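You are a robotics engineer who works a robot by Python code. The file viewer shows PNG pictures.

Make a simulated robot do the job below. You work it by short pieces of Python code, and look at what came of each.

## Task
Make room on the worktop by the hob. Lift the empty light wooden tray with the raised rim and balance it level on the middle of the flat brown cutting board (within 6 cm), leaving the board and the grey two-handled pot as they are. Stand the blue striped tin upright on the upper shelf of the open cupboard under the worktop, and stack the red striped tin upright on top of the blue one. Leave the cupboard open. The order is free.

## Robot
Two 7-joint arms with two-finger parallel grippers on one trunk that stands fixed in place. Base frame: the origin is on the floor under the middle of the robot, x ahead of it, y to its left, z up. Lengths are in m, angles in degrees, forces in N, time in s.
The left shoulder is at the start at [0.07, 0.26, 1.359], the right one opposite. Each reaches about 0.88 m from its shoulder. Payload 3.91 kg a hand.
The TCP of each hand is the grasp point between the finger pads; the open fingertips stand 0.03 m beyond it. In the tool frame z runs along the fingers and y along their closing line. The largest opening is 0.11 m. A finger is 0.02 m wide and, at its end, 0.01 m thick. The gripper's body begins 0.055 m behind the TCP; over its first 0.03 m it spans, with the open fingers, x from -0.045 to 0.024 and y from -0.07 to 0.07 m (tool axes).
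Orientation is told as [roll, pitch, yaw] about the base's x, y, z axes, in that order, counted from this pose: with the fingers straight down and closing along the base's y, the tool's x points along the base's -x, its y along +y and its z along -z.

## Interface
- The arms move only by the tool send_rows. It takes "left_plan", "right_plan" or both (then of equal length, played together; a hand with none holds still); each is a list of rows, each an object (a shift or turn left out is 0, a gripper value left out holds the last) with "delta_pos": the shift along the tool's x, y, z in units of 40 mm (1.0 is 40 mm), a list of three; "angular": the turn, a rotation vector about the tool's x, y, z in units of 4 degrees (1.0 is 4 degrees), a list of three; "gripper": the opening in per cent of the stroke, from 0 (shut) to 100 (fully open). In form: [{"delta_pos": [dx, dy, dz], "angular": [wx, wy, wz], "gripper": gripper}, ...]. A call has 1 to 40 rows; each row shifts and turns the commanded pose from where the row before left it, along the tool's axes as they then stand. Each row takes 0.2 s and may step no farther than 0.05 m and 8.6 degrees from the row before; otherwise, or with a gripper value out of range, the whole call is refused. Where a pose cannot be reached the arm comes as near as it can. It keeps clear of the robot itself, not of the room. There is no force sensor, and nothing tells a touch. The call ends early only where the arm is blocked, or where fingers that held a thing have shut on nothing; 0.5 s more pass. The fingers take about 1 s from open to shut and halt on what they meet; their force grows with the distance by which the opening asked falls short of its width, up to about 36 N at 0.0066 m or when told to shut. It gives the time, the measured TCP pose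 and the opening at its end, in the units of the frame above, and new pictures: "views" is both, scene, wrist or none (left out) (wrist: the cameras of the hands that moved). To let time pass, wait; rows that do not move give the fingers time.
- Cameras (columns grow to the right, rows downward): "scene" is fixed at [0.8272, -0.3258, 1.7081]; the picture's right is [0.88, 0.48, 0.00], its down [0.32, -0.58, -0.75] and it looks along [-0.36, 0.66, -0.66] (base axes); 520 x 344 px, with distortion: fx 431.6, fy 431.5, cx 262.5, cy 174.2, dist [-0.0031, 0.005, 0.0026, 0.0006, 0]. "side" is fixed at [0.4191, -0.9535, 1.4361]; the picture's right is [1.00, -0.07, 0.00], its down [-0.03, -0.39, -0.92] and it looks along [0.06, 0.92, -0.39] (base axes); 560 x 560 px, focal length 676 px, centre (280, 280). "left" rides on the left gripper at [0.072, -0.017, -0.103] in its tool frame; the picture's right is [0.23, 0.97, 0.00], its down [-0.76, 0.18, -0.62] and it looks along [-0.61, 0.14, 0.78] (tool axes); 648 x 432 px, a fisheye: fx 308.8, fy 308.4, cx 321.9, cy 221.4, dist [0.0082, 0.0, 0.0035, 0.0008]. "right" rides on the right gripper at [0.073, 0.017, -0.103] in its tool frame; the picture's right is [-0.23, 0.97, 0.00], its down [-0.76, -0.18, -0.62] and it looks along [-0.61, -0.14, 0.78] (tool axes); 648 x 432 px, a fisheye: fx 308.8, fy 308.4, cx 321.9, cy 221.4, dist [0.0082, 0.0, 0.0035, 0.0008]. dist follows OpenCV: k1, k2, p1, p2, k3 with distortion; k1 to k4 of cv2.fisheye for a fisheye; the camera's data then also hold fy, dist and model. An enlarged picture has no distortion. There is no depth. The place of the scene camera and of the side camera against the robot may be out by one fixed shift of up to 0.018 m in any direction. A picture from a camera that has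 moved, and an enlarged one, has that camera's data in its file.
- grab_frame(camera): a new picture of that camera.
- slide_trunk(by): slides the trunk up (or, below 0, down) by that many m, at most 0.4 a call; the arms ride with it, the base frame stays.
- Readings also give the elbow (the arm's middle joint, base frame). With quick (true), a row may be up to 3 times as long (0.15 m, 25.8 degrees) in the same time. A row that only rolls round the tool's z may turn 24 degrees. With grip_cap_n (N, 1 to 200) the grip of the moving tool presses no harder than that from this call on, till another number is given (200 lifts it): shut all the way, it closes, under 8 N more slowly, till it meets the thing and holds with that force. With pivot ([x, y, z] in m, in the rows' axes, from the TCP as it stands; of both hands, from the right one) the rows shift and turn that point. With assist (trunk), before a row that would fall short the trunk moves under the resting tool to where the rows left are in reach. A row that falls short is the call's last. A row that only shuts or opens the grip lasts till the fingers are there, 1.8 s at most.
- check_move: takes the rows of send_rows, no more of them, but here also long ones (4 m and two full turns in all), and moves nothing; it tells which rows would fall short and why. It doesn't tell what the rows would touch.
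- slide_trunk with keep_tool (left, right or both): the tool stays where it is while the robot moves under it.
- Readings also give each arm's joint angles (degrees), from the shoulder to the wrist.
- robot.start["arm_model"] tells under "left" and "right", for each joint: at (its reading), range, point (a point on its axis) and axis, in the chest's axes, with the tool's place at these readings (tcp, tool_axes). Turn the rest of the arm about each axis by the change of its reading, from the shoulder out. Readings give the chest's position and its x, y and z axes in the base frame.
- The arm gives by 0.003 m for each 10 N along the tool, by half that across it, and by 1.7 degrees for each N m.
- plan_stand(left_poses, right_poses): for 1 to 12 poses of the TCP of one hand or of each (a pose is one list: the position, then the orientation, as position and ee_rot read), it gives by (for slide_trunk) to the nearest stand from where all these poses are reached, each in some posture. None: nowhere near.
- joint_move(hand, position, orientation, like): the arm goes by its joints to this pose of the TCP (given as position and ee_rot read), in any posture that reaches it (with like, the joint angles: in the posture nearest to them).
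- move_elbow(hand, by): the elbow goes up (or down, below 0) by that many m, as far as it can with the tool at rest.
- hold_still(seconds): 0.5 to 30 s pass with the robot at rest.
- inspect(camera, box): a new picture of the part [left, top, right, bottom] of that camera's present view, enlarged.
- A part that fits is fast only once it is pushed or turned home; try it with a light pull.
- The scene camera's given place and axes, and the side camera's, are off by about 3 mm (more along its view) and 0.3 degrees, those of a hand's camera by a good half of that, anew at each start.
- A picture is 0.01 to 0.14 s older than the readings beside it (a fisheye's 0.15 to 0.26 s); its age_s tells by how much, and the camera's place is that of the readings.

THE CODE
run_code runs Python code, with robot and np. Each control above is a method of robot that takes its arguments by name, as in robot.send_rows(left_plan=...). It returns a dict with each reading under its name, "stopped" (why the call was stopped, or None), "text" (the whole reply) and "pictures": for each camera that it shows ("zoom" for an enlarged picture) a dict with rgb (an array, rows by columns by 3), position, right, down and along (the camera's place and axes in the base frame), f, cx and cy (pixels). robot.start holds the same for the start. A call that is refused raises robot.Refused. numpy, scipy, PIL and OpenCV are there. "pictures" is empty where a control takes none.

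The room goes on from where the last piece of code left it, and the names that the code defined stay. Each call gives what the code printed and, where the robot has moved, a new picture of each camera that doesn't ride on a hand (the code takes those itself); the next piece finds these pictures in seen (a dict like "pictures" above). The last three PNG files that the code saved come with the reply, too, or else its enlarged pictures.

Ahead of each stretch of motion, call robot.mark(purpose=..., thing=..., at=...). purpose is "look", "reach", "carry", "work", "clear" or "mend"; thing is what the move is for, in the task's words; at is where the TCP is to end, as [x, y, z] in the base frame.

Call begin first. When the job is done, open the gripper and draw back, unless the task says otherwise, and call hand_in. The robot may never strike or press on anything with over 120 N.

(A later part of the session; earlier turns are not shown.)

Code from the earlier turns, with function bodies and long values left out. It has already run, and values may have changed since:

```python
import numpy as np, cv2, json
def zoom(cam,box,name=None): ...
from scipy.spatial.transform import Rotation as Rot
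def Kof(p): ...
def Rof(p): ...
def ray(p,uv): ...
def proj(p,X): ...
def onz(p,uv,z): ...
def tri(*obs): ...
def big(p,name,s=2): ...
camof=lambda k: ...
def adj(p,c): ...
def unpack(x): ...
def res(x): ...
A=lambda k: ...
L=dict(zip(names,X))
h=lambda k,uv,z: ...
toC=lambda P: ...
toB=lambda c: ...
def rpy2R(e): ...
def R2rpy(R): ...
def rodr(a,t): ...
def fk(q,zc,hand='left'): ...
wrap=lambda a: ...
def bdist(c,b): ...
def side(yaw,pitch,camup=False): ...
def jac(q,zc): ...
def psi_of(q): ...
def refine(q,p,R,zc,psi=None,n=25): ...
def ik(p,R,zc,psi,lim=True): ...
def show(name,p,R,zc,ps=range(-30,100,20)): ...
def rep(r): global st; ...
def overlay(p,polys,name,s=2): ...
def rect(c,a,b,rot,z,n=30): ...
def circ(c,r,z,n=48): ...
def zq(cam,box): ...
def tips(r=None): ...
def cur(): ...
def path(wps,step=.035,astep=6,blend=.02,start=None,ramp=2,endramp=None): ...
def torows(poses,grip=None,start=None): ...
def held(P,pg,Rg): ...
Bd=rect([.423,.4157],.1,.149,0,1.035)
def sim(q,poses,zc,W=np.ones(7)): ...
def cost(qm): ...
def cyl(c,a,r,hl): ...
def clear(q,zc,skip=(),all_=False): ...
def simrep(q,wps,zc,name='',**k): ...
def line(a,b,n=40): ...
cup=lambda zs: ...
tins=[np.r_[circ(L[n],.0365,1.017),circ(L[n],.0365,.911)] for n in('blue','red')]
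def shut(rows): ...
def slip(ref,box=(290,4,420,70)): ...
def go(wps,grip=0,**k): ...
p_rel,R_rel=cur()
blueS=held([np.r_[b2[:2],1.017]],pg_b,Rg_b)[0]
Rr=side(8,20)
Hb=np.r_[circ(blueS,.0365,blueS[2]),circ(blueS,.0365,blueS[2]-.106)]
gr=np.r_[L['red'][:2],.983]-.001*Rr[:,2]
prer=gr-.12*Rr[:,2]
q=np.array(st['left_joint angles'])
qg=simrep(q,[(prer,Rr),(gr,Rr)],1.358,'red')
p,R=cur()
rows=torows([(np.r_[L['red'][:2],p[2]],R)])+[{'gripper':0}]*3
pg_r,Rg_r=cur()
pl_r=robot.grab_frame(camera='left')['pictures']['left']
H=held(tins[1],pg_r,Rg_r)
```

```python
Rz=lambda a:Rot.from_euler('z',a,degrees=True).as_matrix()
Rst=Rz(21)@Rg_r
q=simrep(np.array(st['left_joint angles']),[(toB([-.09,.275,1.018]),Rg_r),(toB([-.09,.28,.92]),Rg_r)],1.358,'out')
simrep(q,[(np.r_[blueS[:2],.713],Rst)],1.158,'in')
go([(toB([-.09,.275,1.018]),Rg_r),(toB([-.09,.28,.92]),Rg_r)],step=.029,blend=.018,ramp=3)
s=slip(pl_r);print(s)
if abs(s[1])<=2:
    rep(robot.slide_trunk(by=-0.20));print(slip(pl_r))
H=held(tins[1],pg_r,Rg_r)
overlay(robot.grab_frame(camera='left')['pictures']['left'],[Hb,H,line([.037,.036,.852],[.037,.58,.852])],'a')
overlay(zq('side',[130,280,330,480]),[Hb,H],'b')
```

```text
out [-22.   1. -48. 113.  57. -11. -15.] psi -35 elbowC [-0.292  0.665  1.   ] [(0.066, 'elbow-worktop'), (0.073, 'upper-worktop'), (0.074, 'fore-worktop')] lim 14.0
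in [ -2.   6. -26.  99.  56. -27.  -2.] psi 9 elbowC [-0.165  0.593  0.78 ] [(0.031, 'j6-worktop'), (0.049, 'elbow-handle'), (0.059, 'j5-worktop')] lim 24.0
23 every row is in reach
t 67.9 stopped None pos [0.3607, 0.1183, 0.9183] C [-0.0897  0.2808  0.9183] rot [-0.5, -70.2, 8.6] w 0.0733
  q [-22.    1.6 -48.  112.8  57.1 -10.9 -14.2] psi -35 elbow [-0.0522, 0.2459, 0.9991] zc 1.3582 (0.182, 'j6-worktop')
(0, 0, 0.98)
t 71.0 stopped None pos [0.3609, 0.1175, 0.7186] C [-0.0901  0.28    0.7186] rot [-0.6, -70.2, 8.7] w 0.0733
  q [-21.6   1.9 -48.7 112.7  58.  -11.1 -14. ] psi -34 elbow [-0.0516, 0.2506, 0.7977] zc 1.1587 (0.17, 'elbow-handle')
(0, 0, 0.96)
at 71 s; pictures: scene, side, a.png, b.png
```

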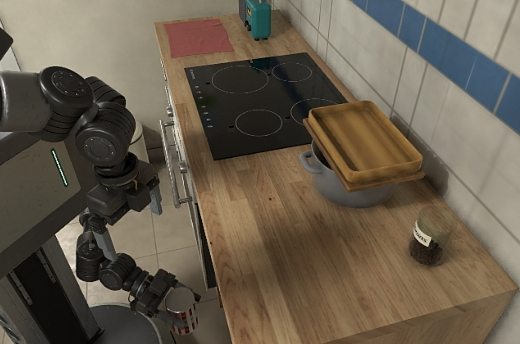

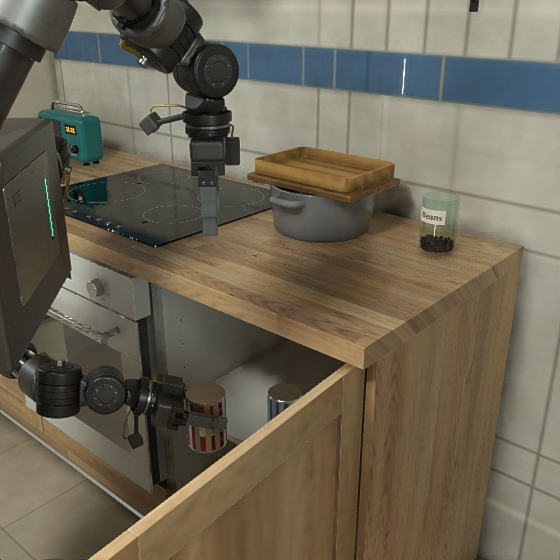

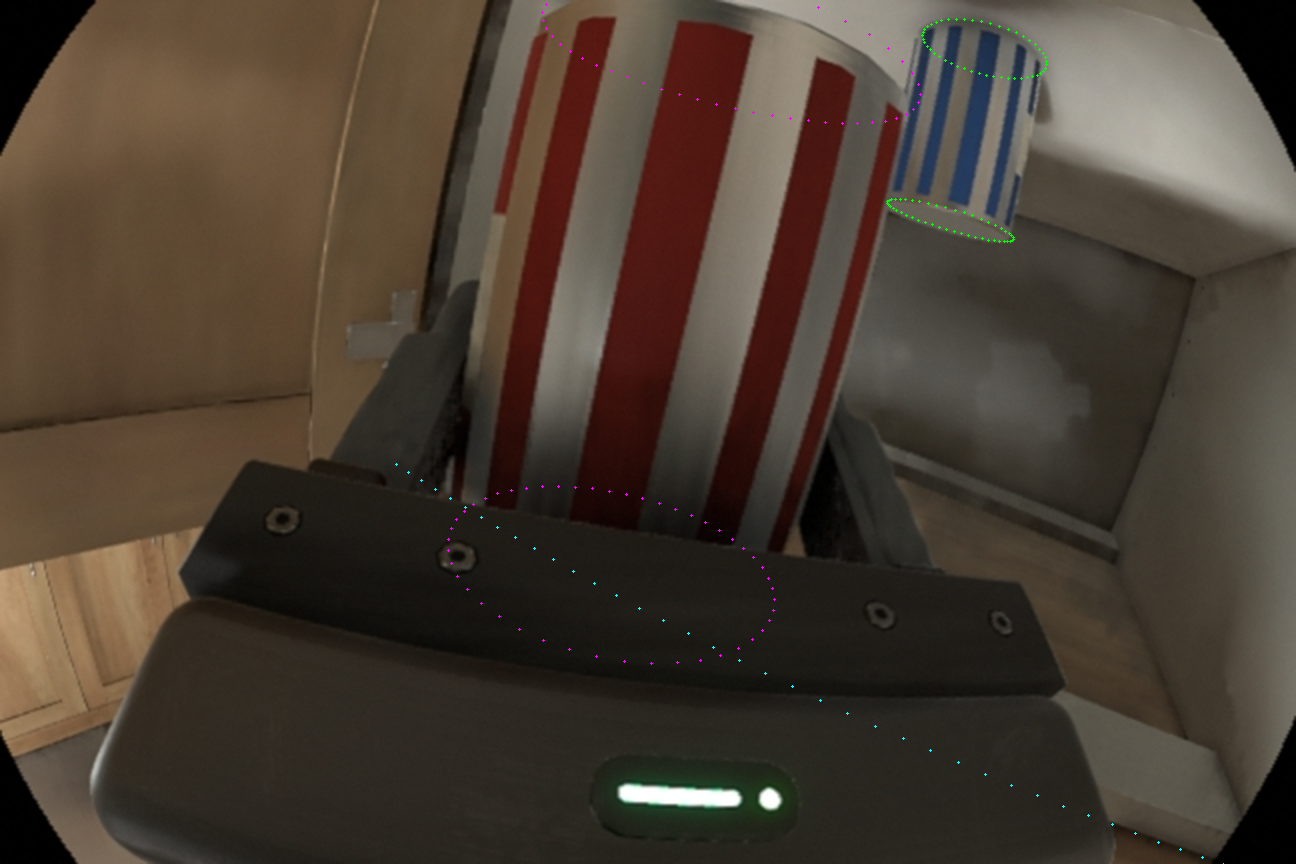

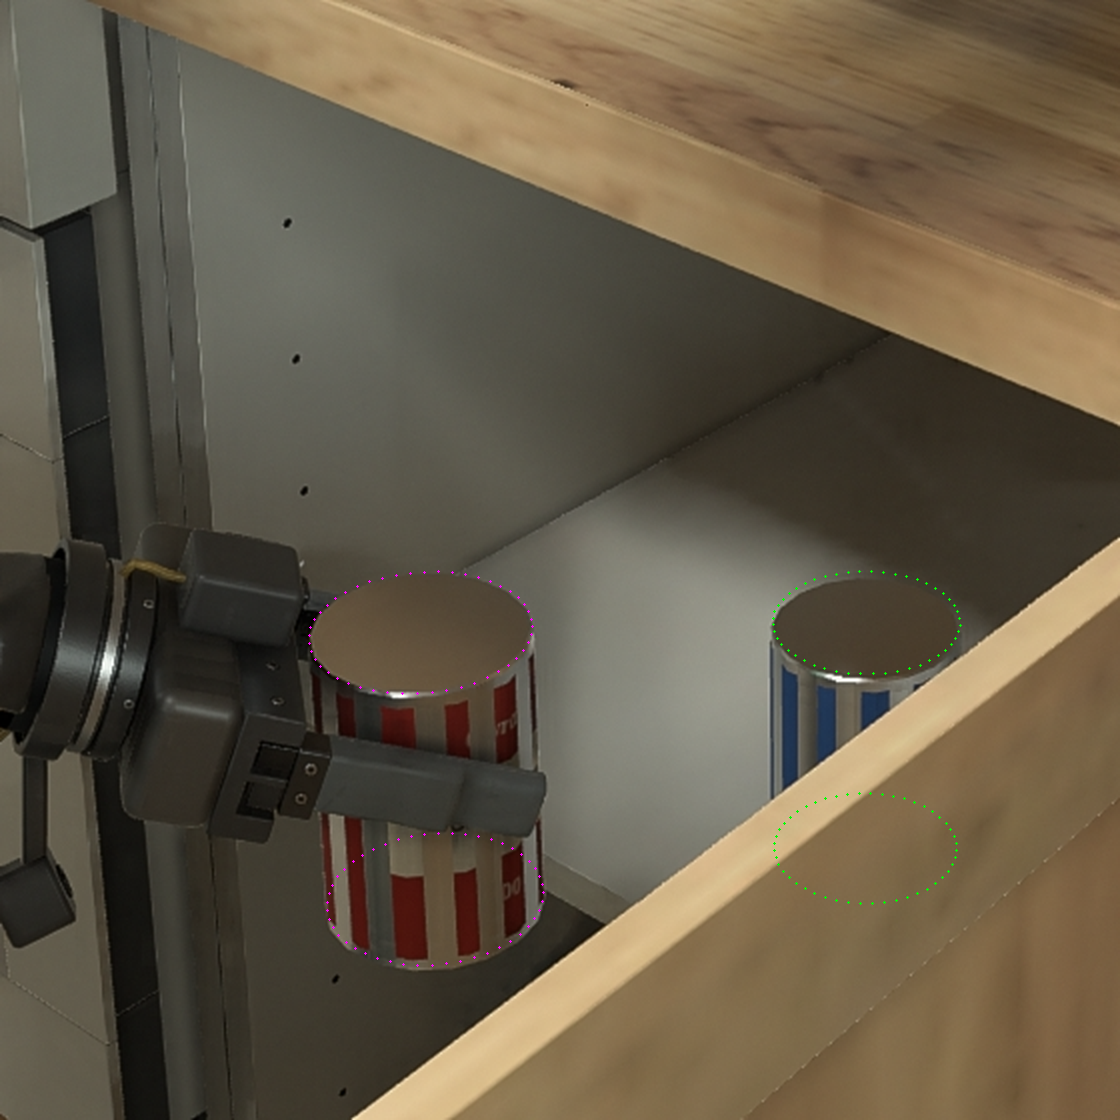

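```python
off=(np.r_[L['red'][:2],.911]-pg_r)@Rg_r
pst=blueS-Rst@off;print(pst)
go([(pst+[0,0,.013],Rst),(pst+[0,0,.007],Rst)],step=.026,blend=.004,ramp=3,endramp=4)
H=held(tins[1],pg_r,Rg_r);print('red foot - blue top',cur()[0]+cur()[1]@off-blueS)
overlay(zq('side',[230,320,340,430]),[],'b')
za=zq('left',[240,0,480,70]);overlay(za,[Hb[:48],H[48:]],'a')
big(zq('right',[420,10,520,110]),'c')
```

```text
[0.5216 0.3084 0.6999]
14 every row is in reach
t 74.1 stopped None pos [0.5227, 0.3082, 0.7081] C [0.1592 0.2996 0.7081] rot [-0.4, -70.0, 29.1] w 0.0733
  q [ -1.4   6.5 -26.5  97.7  55.7 -26.2   0.1] psi 10 elbow [0.0889, 0.2907, 0.7779] zc 1.1567 (0.038, 'j6-worktop')
red foot - blue top [ 0.0011 -0.0002  0.0082]
at 74 s; pictures: scene, side, b.png, a.png, c.png
```

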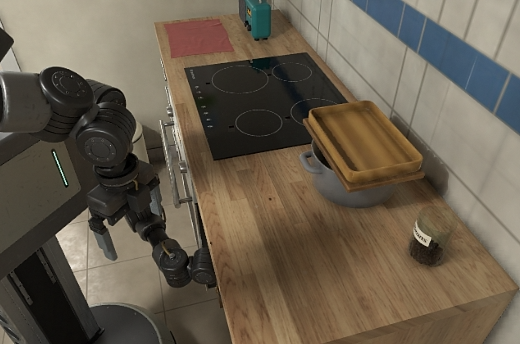

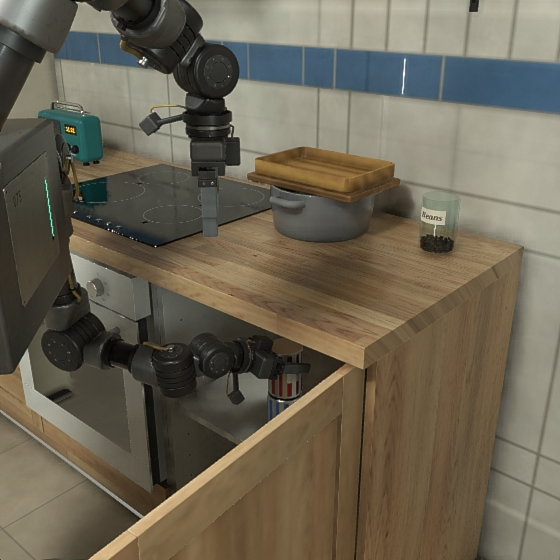

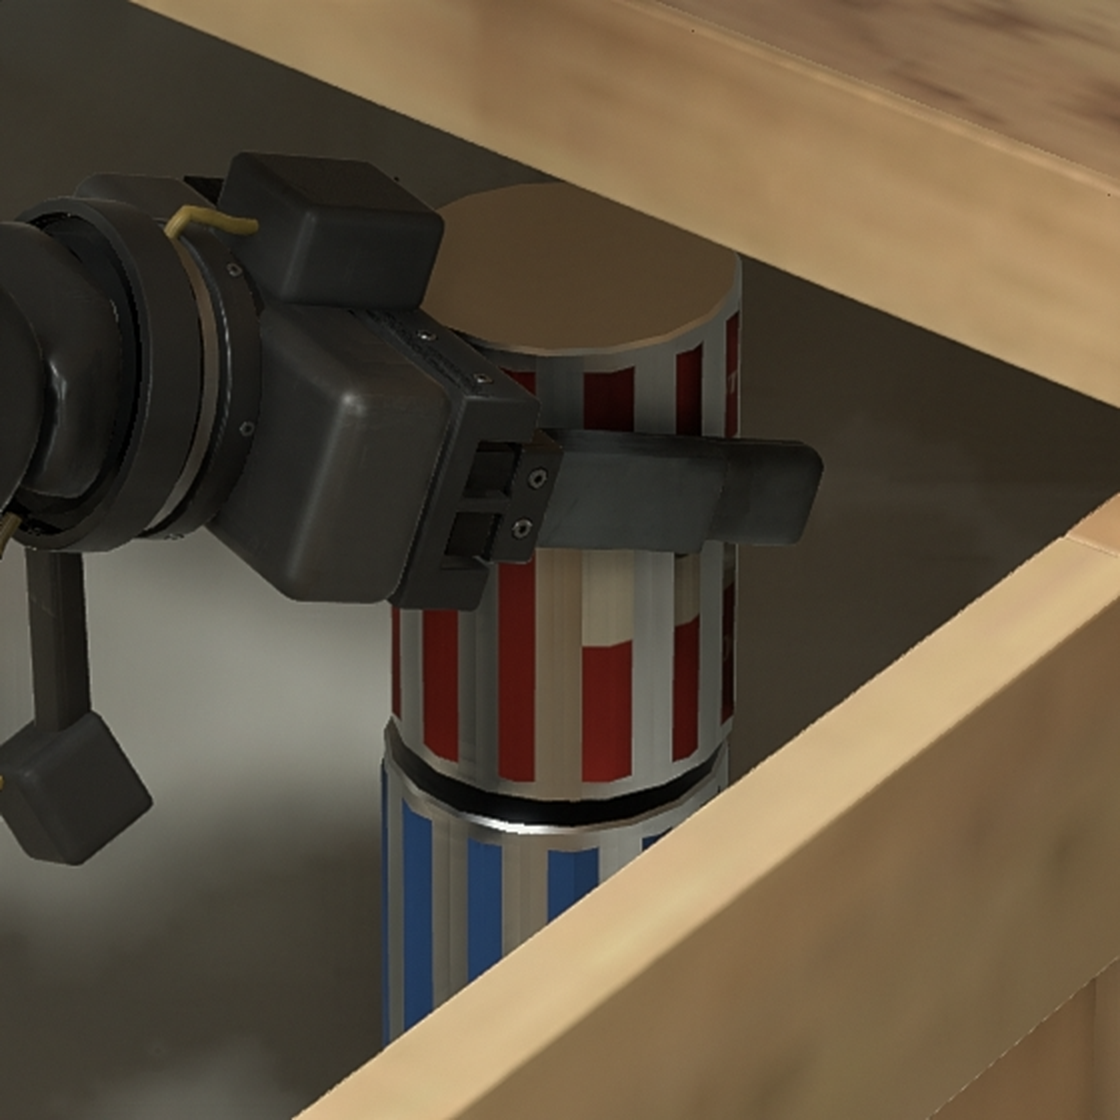

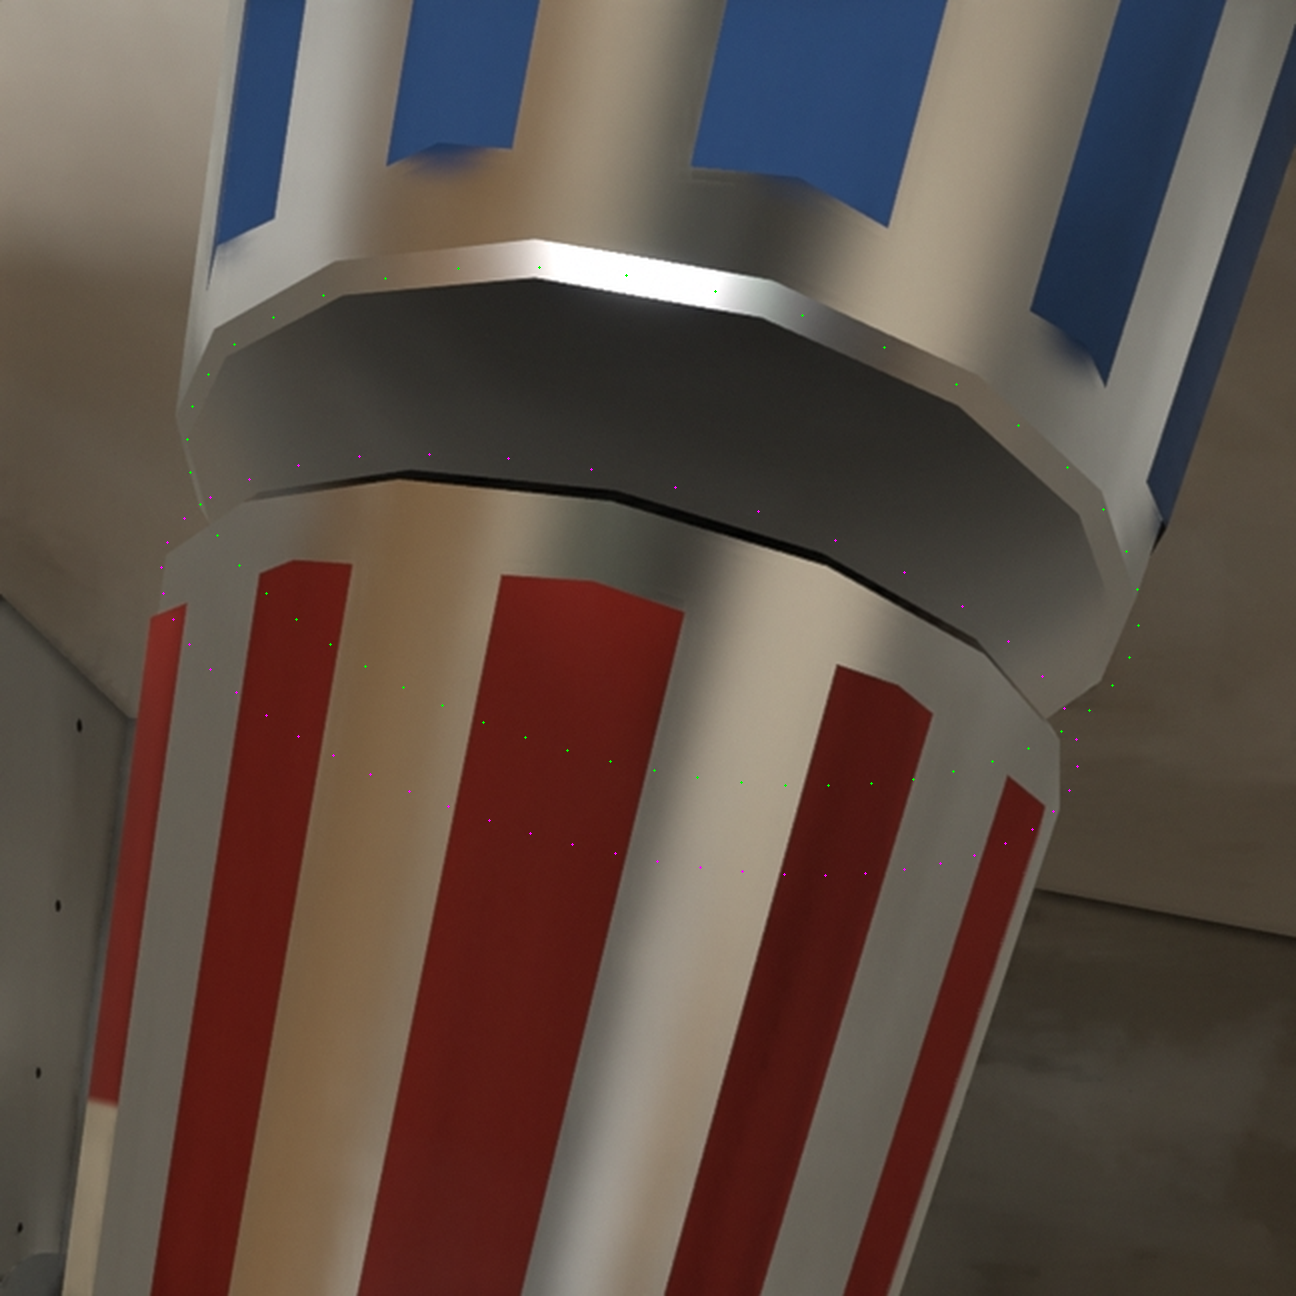

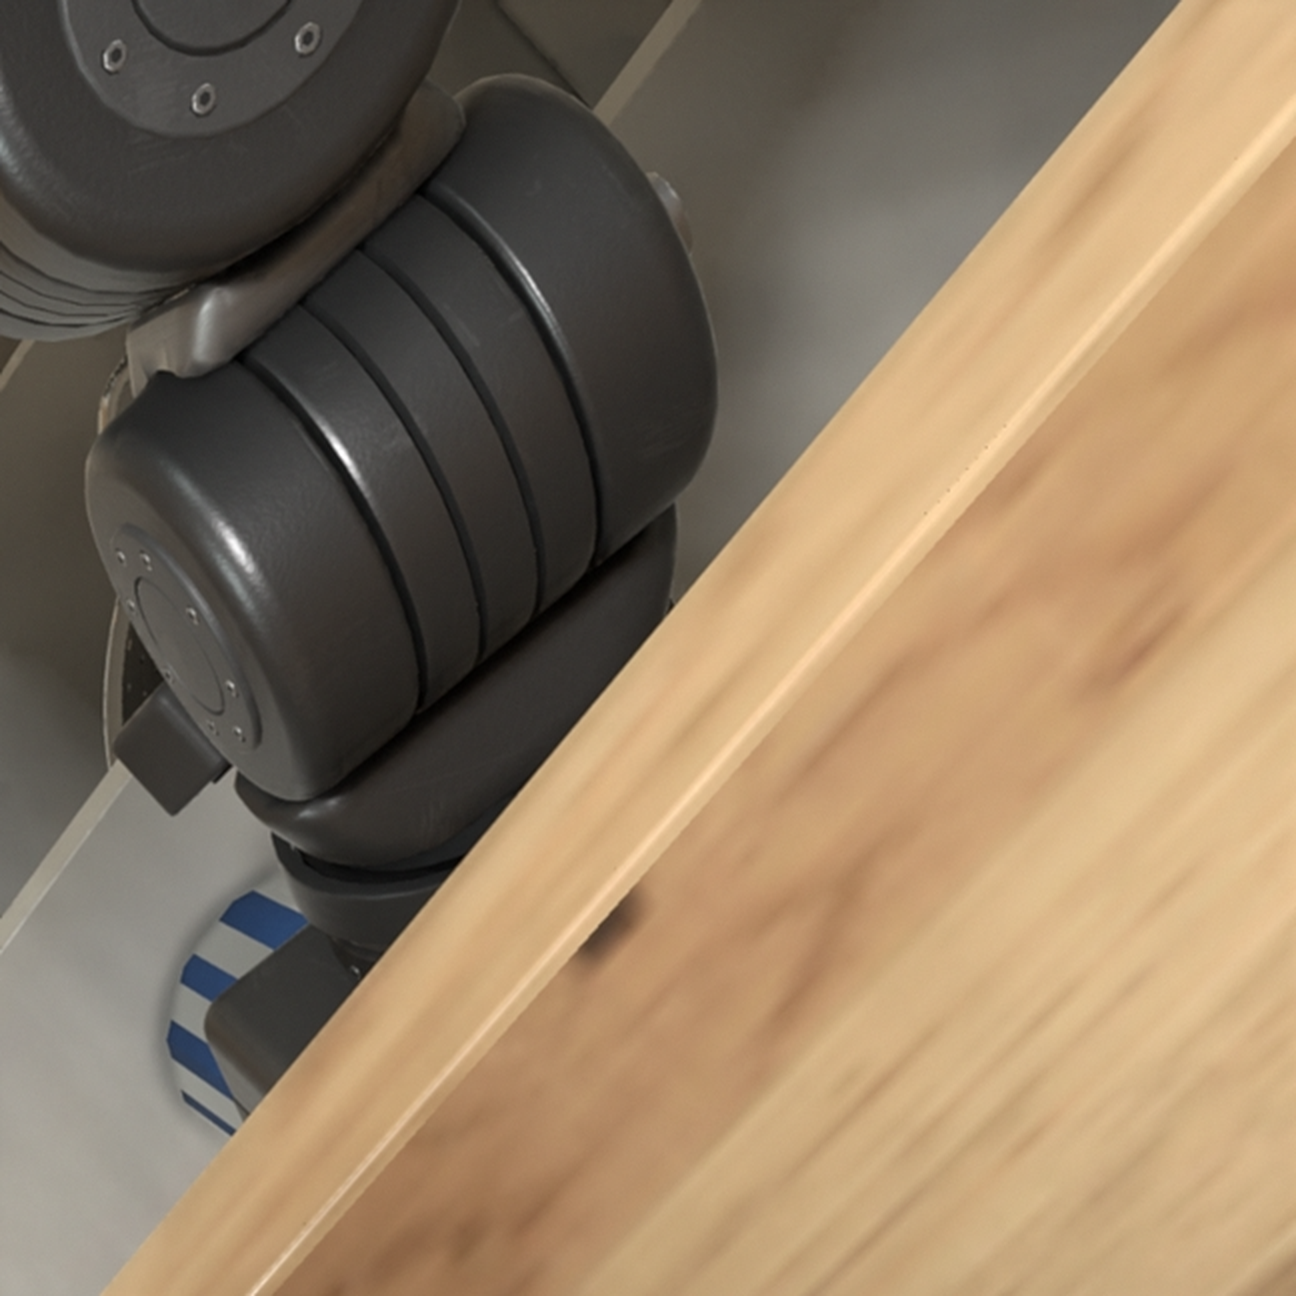

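```python
p,R=cur()
go([(p+[-.001,0,-.0085],R)],step=.006,ramp=1,endramp=2)
big(zq('left',[240,0,480,70]),'a');big(zq('side',[245,350,325,430]),'b')
```

```text
3 every row is in reach
t 74.9 stopped None pos [0.5208, 0.3074, 0.7013] C [0.1573 0.3004 0.7013] rot [-0.4, -70.0, 29.2] w 0.0733
  q [ -1.5   6.5 -26.4  96.5  55.  -25.4   1.4] psi 10 elbow [0.087, 0.2906, 0.7792] zc 1.1586 (0.041, 'j6-worktop')
at 75 s; pictures: scene, side, a.png, b.png
```

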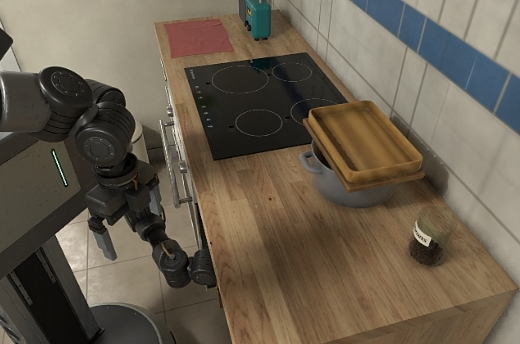

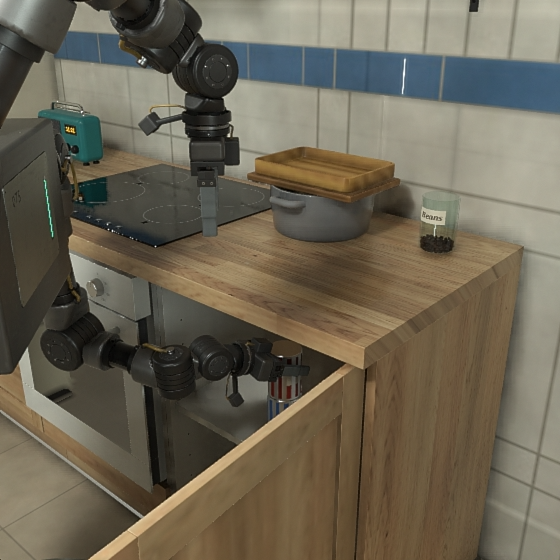

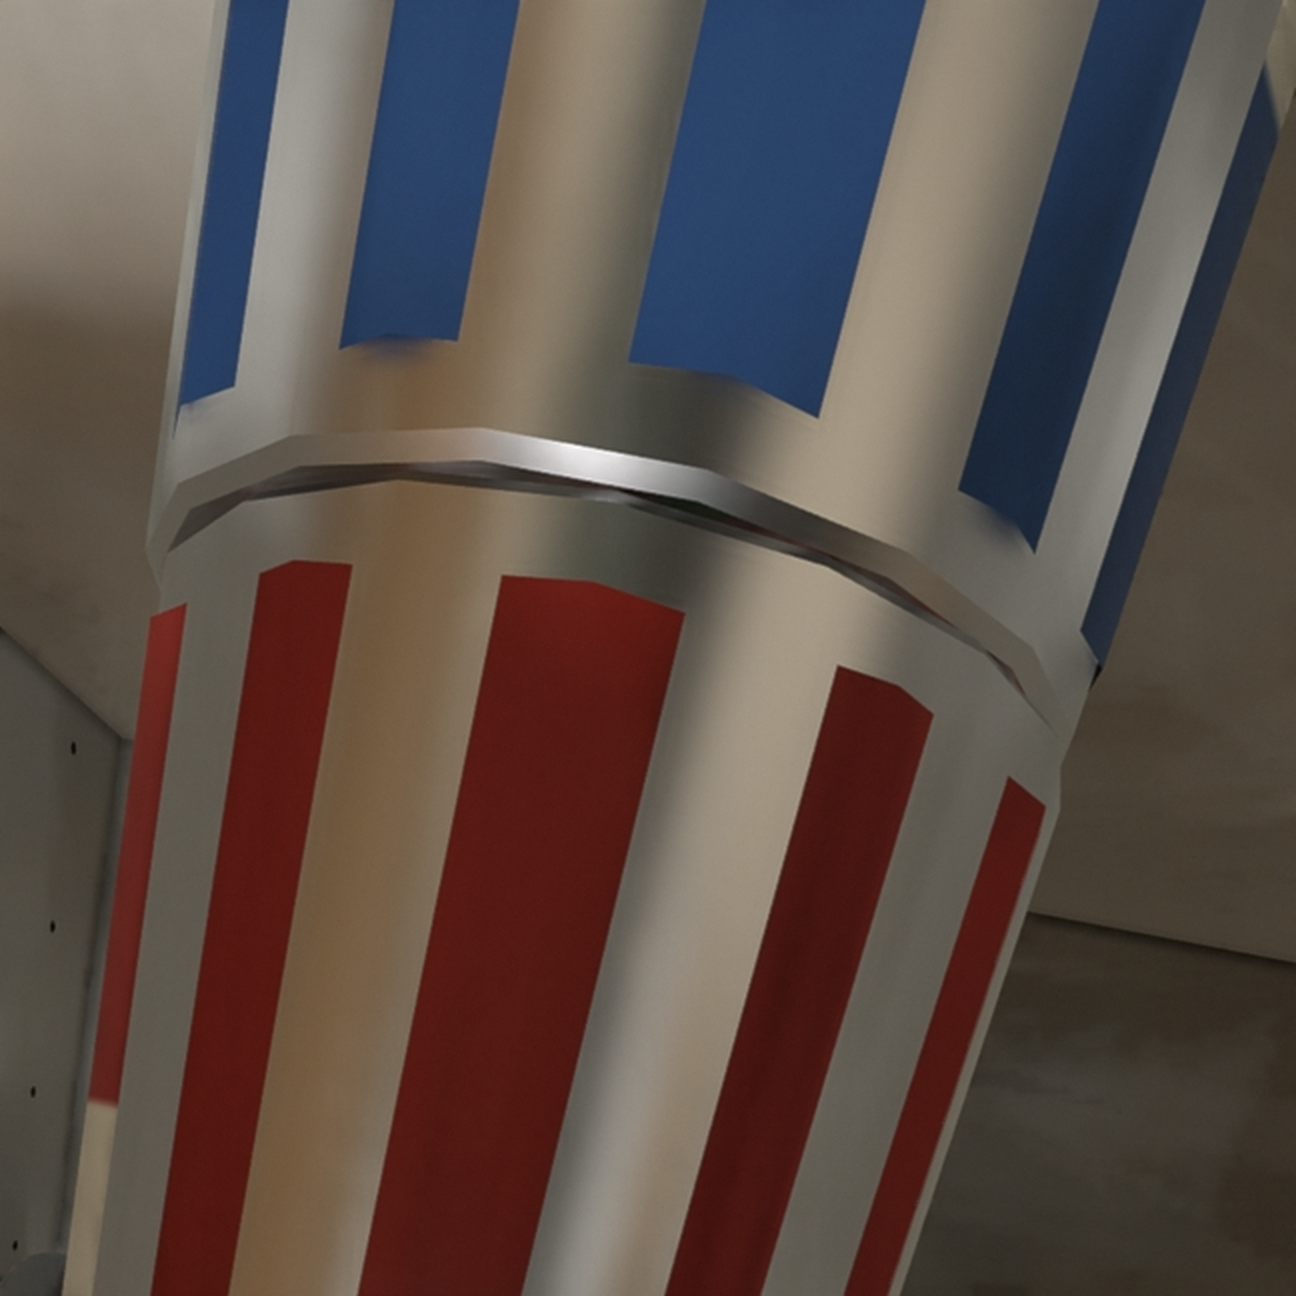

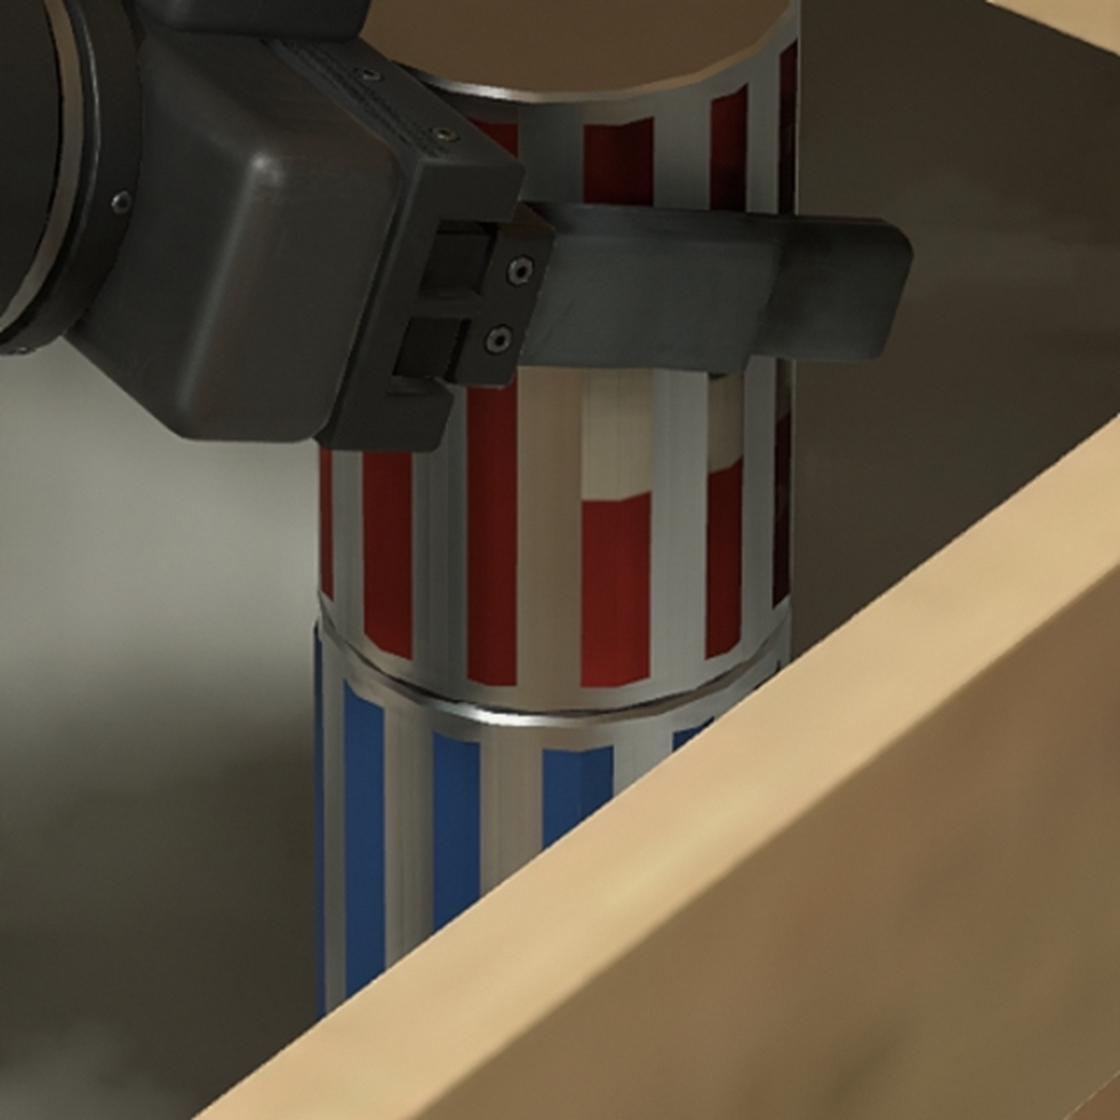

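```python
end=toB([-.08,.32,.705])
robot.mark(purpose='clear',thing='red striped tin',at=end.tolist())
rep(robot.send_rows(left_plan=[{'gripper':100}]));assert st['left_gripper_width']>.105
p,R=cur();d=R[:,2]*[1,1,0];d/=np.linalg.norm(d)
wps=[(p-.11*d,R),(end,side(18,20))]
simrep(np.array(st['left_joint angles']),wps,st['chest position'][2],'out')
go(wps,grip=None,step=.032,blend=.02)
big(robot.grab_frame(camera='left')['pictures']['left'],'a')
overlay(zq('scene',[270,80,450,210]),[rect([.423,.4157],.095,.141,0,1.07),Bd],'b')
big(zq('side',[130,130,490,490]),'c')
```

```text
t 75.9 stopped None pos [0.5212, 0.3088, 0.6993] C [0.1586 0.3011 0.6993] rot [-0.4, -70.0, 29.2] w 0.11
  q [ -1.5   6.5 -26.4  96.2  54.9 -25.2   1.7] psi 10 elbow [0.087, 0.2906, 0.7792] zc 1.1585 (0.043, 'j6-worktop')
out [-25.  -0. -46. 111.  63.  -6. -11.] psi -41 elbowC [-0.309  0.668  0.806] [(0.044, 'j6-worktop'), (0.051, 'elbow-handle'), (0.064, 'upper-handle')] lim 21.0
10 every row is in reach
t 78.7 stopped None pos [0.3408, 0.1499, 0.7053] C [-0.0813  0.3171  0.7053] rot [-0.3, -69.9, 18.6] w 0.11
  q [-24.2  -0.5 -46.3 110.6  63.9  -6.  -11.4] psi -41 elbow [-0.0668, 0.2326, 0.8052] zc 1.1591 (0.193, 'elbow-handle')
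at 79 s; pictures: scene, side, a.png, b.png, c.png
```

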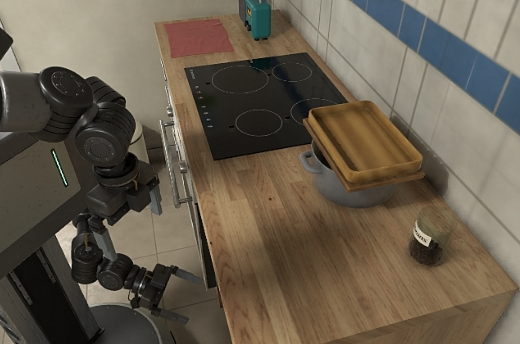

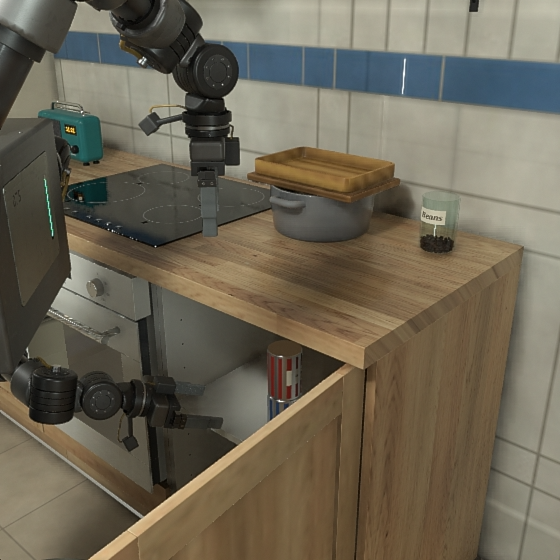

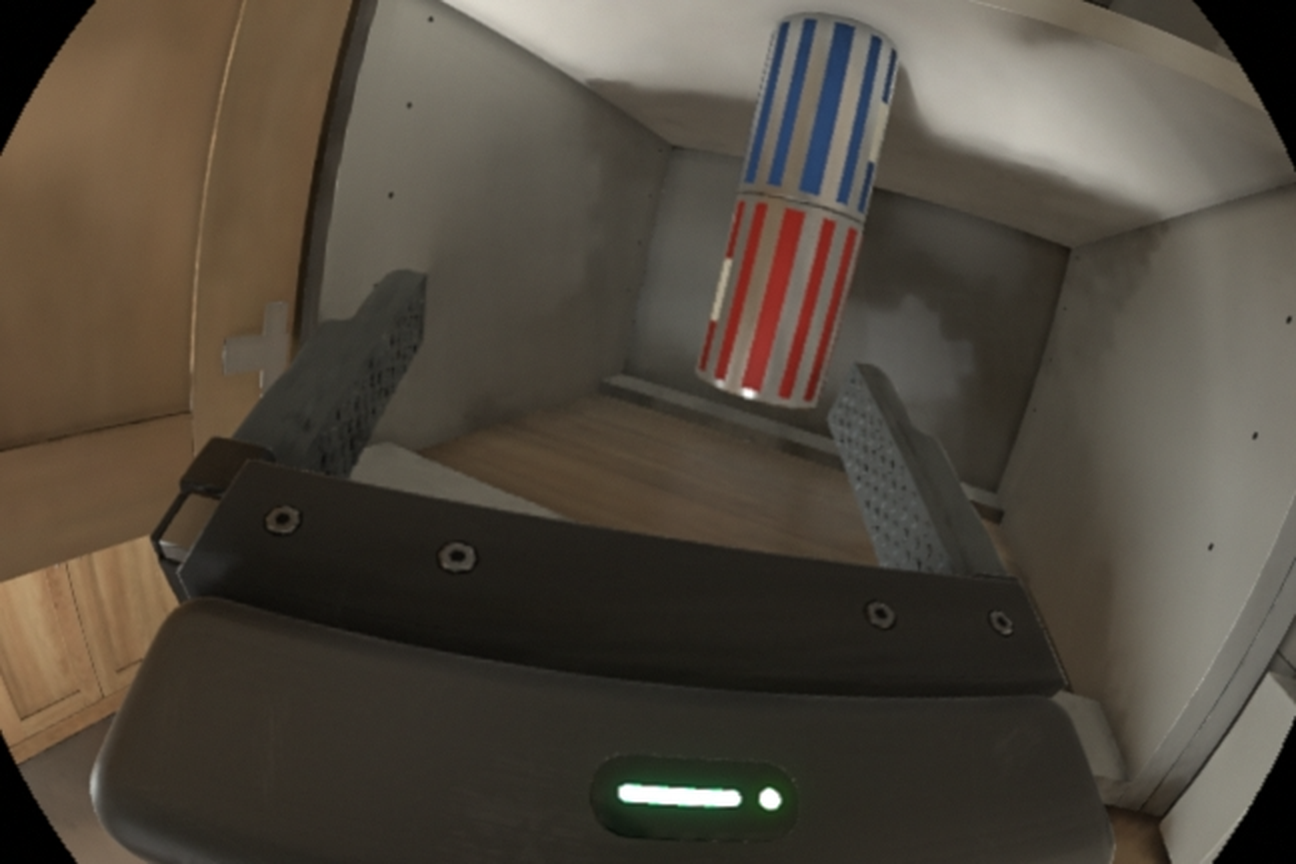

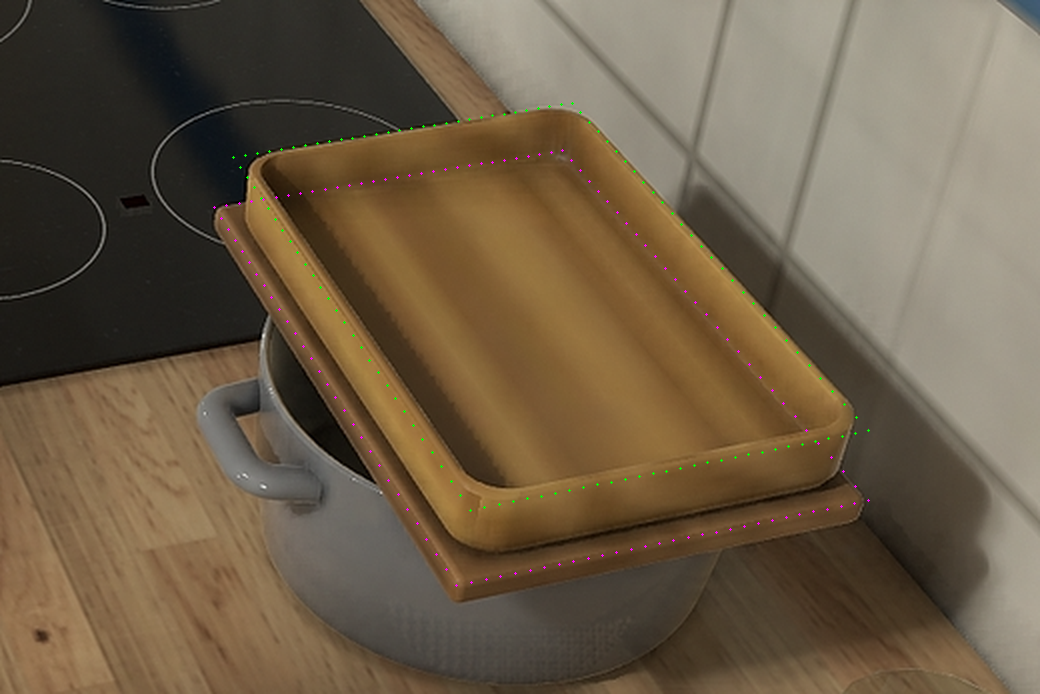

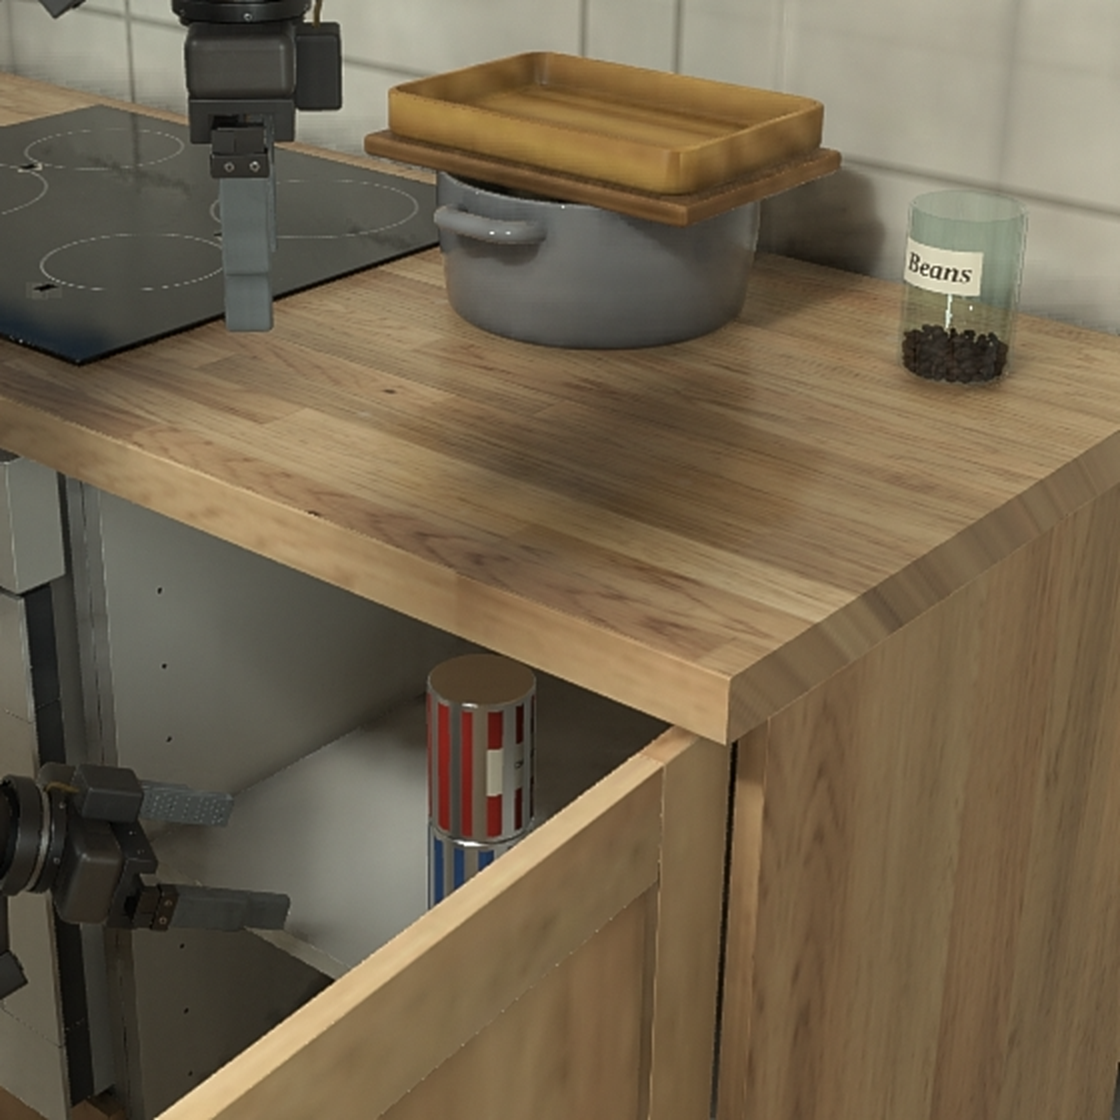

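Request:
hand_in()

```text
Handed in.
```

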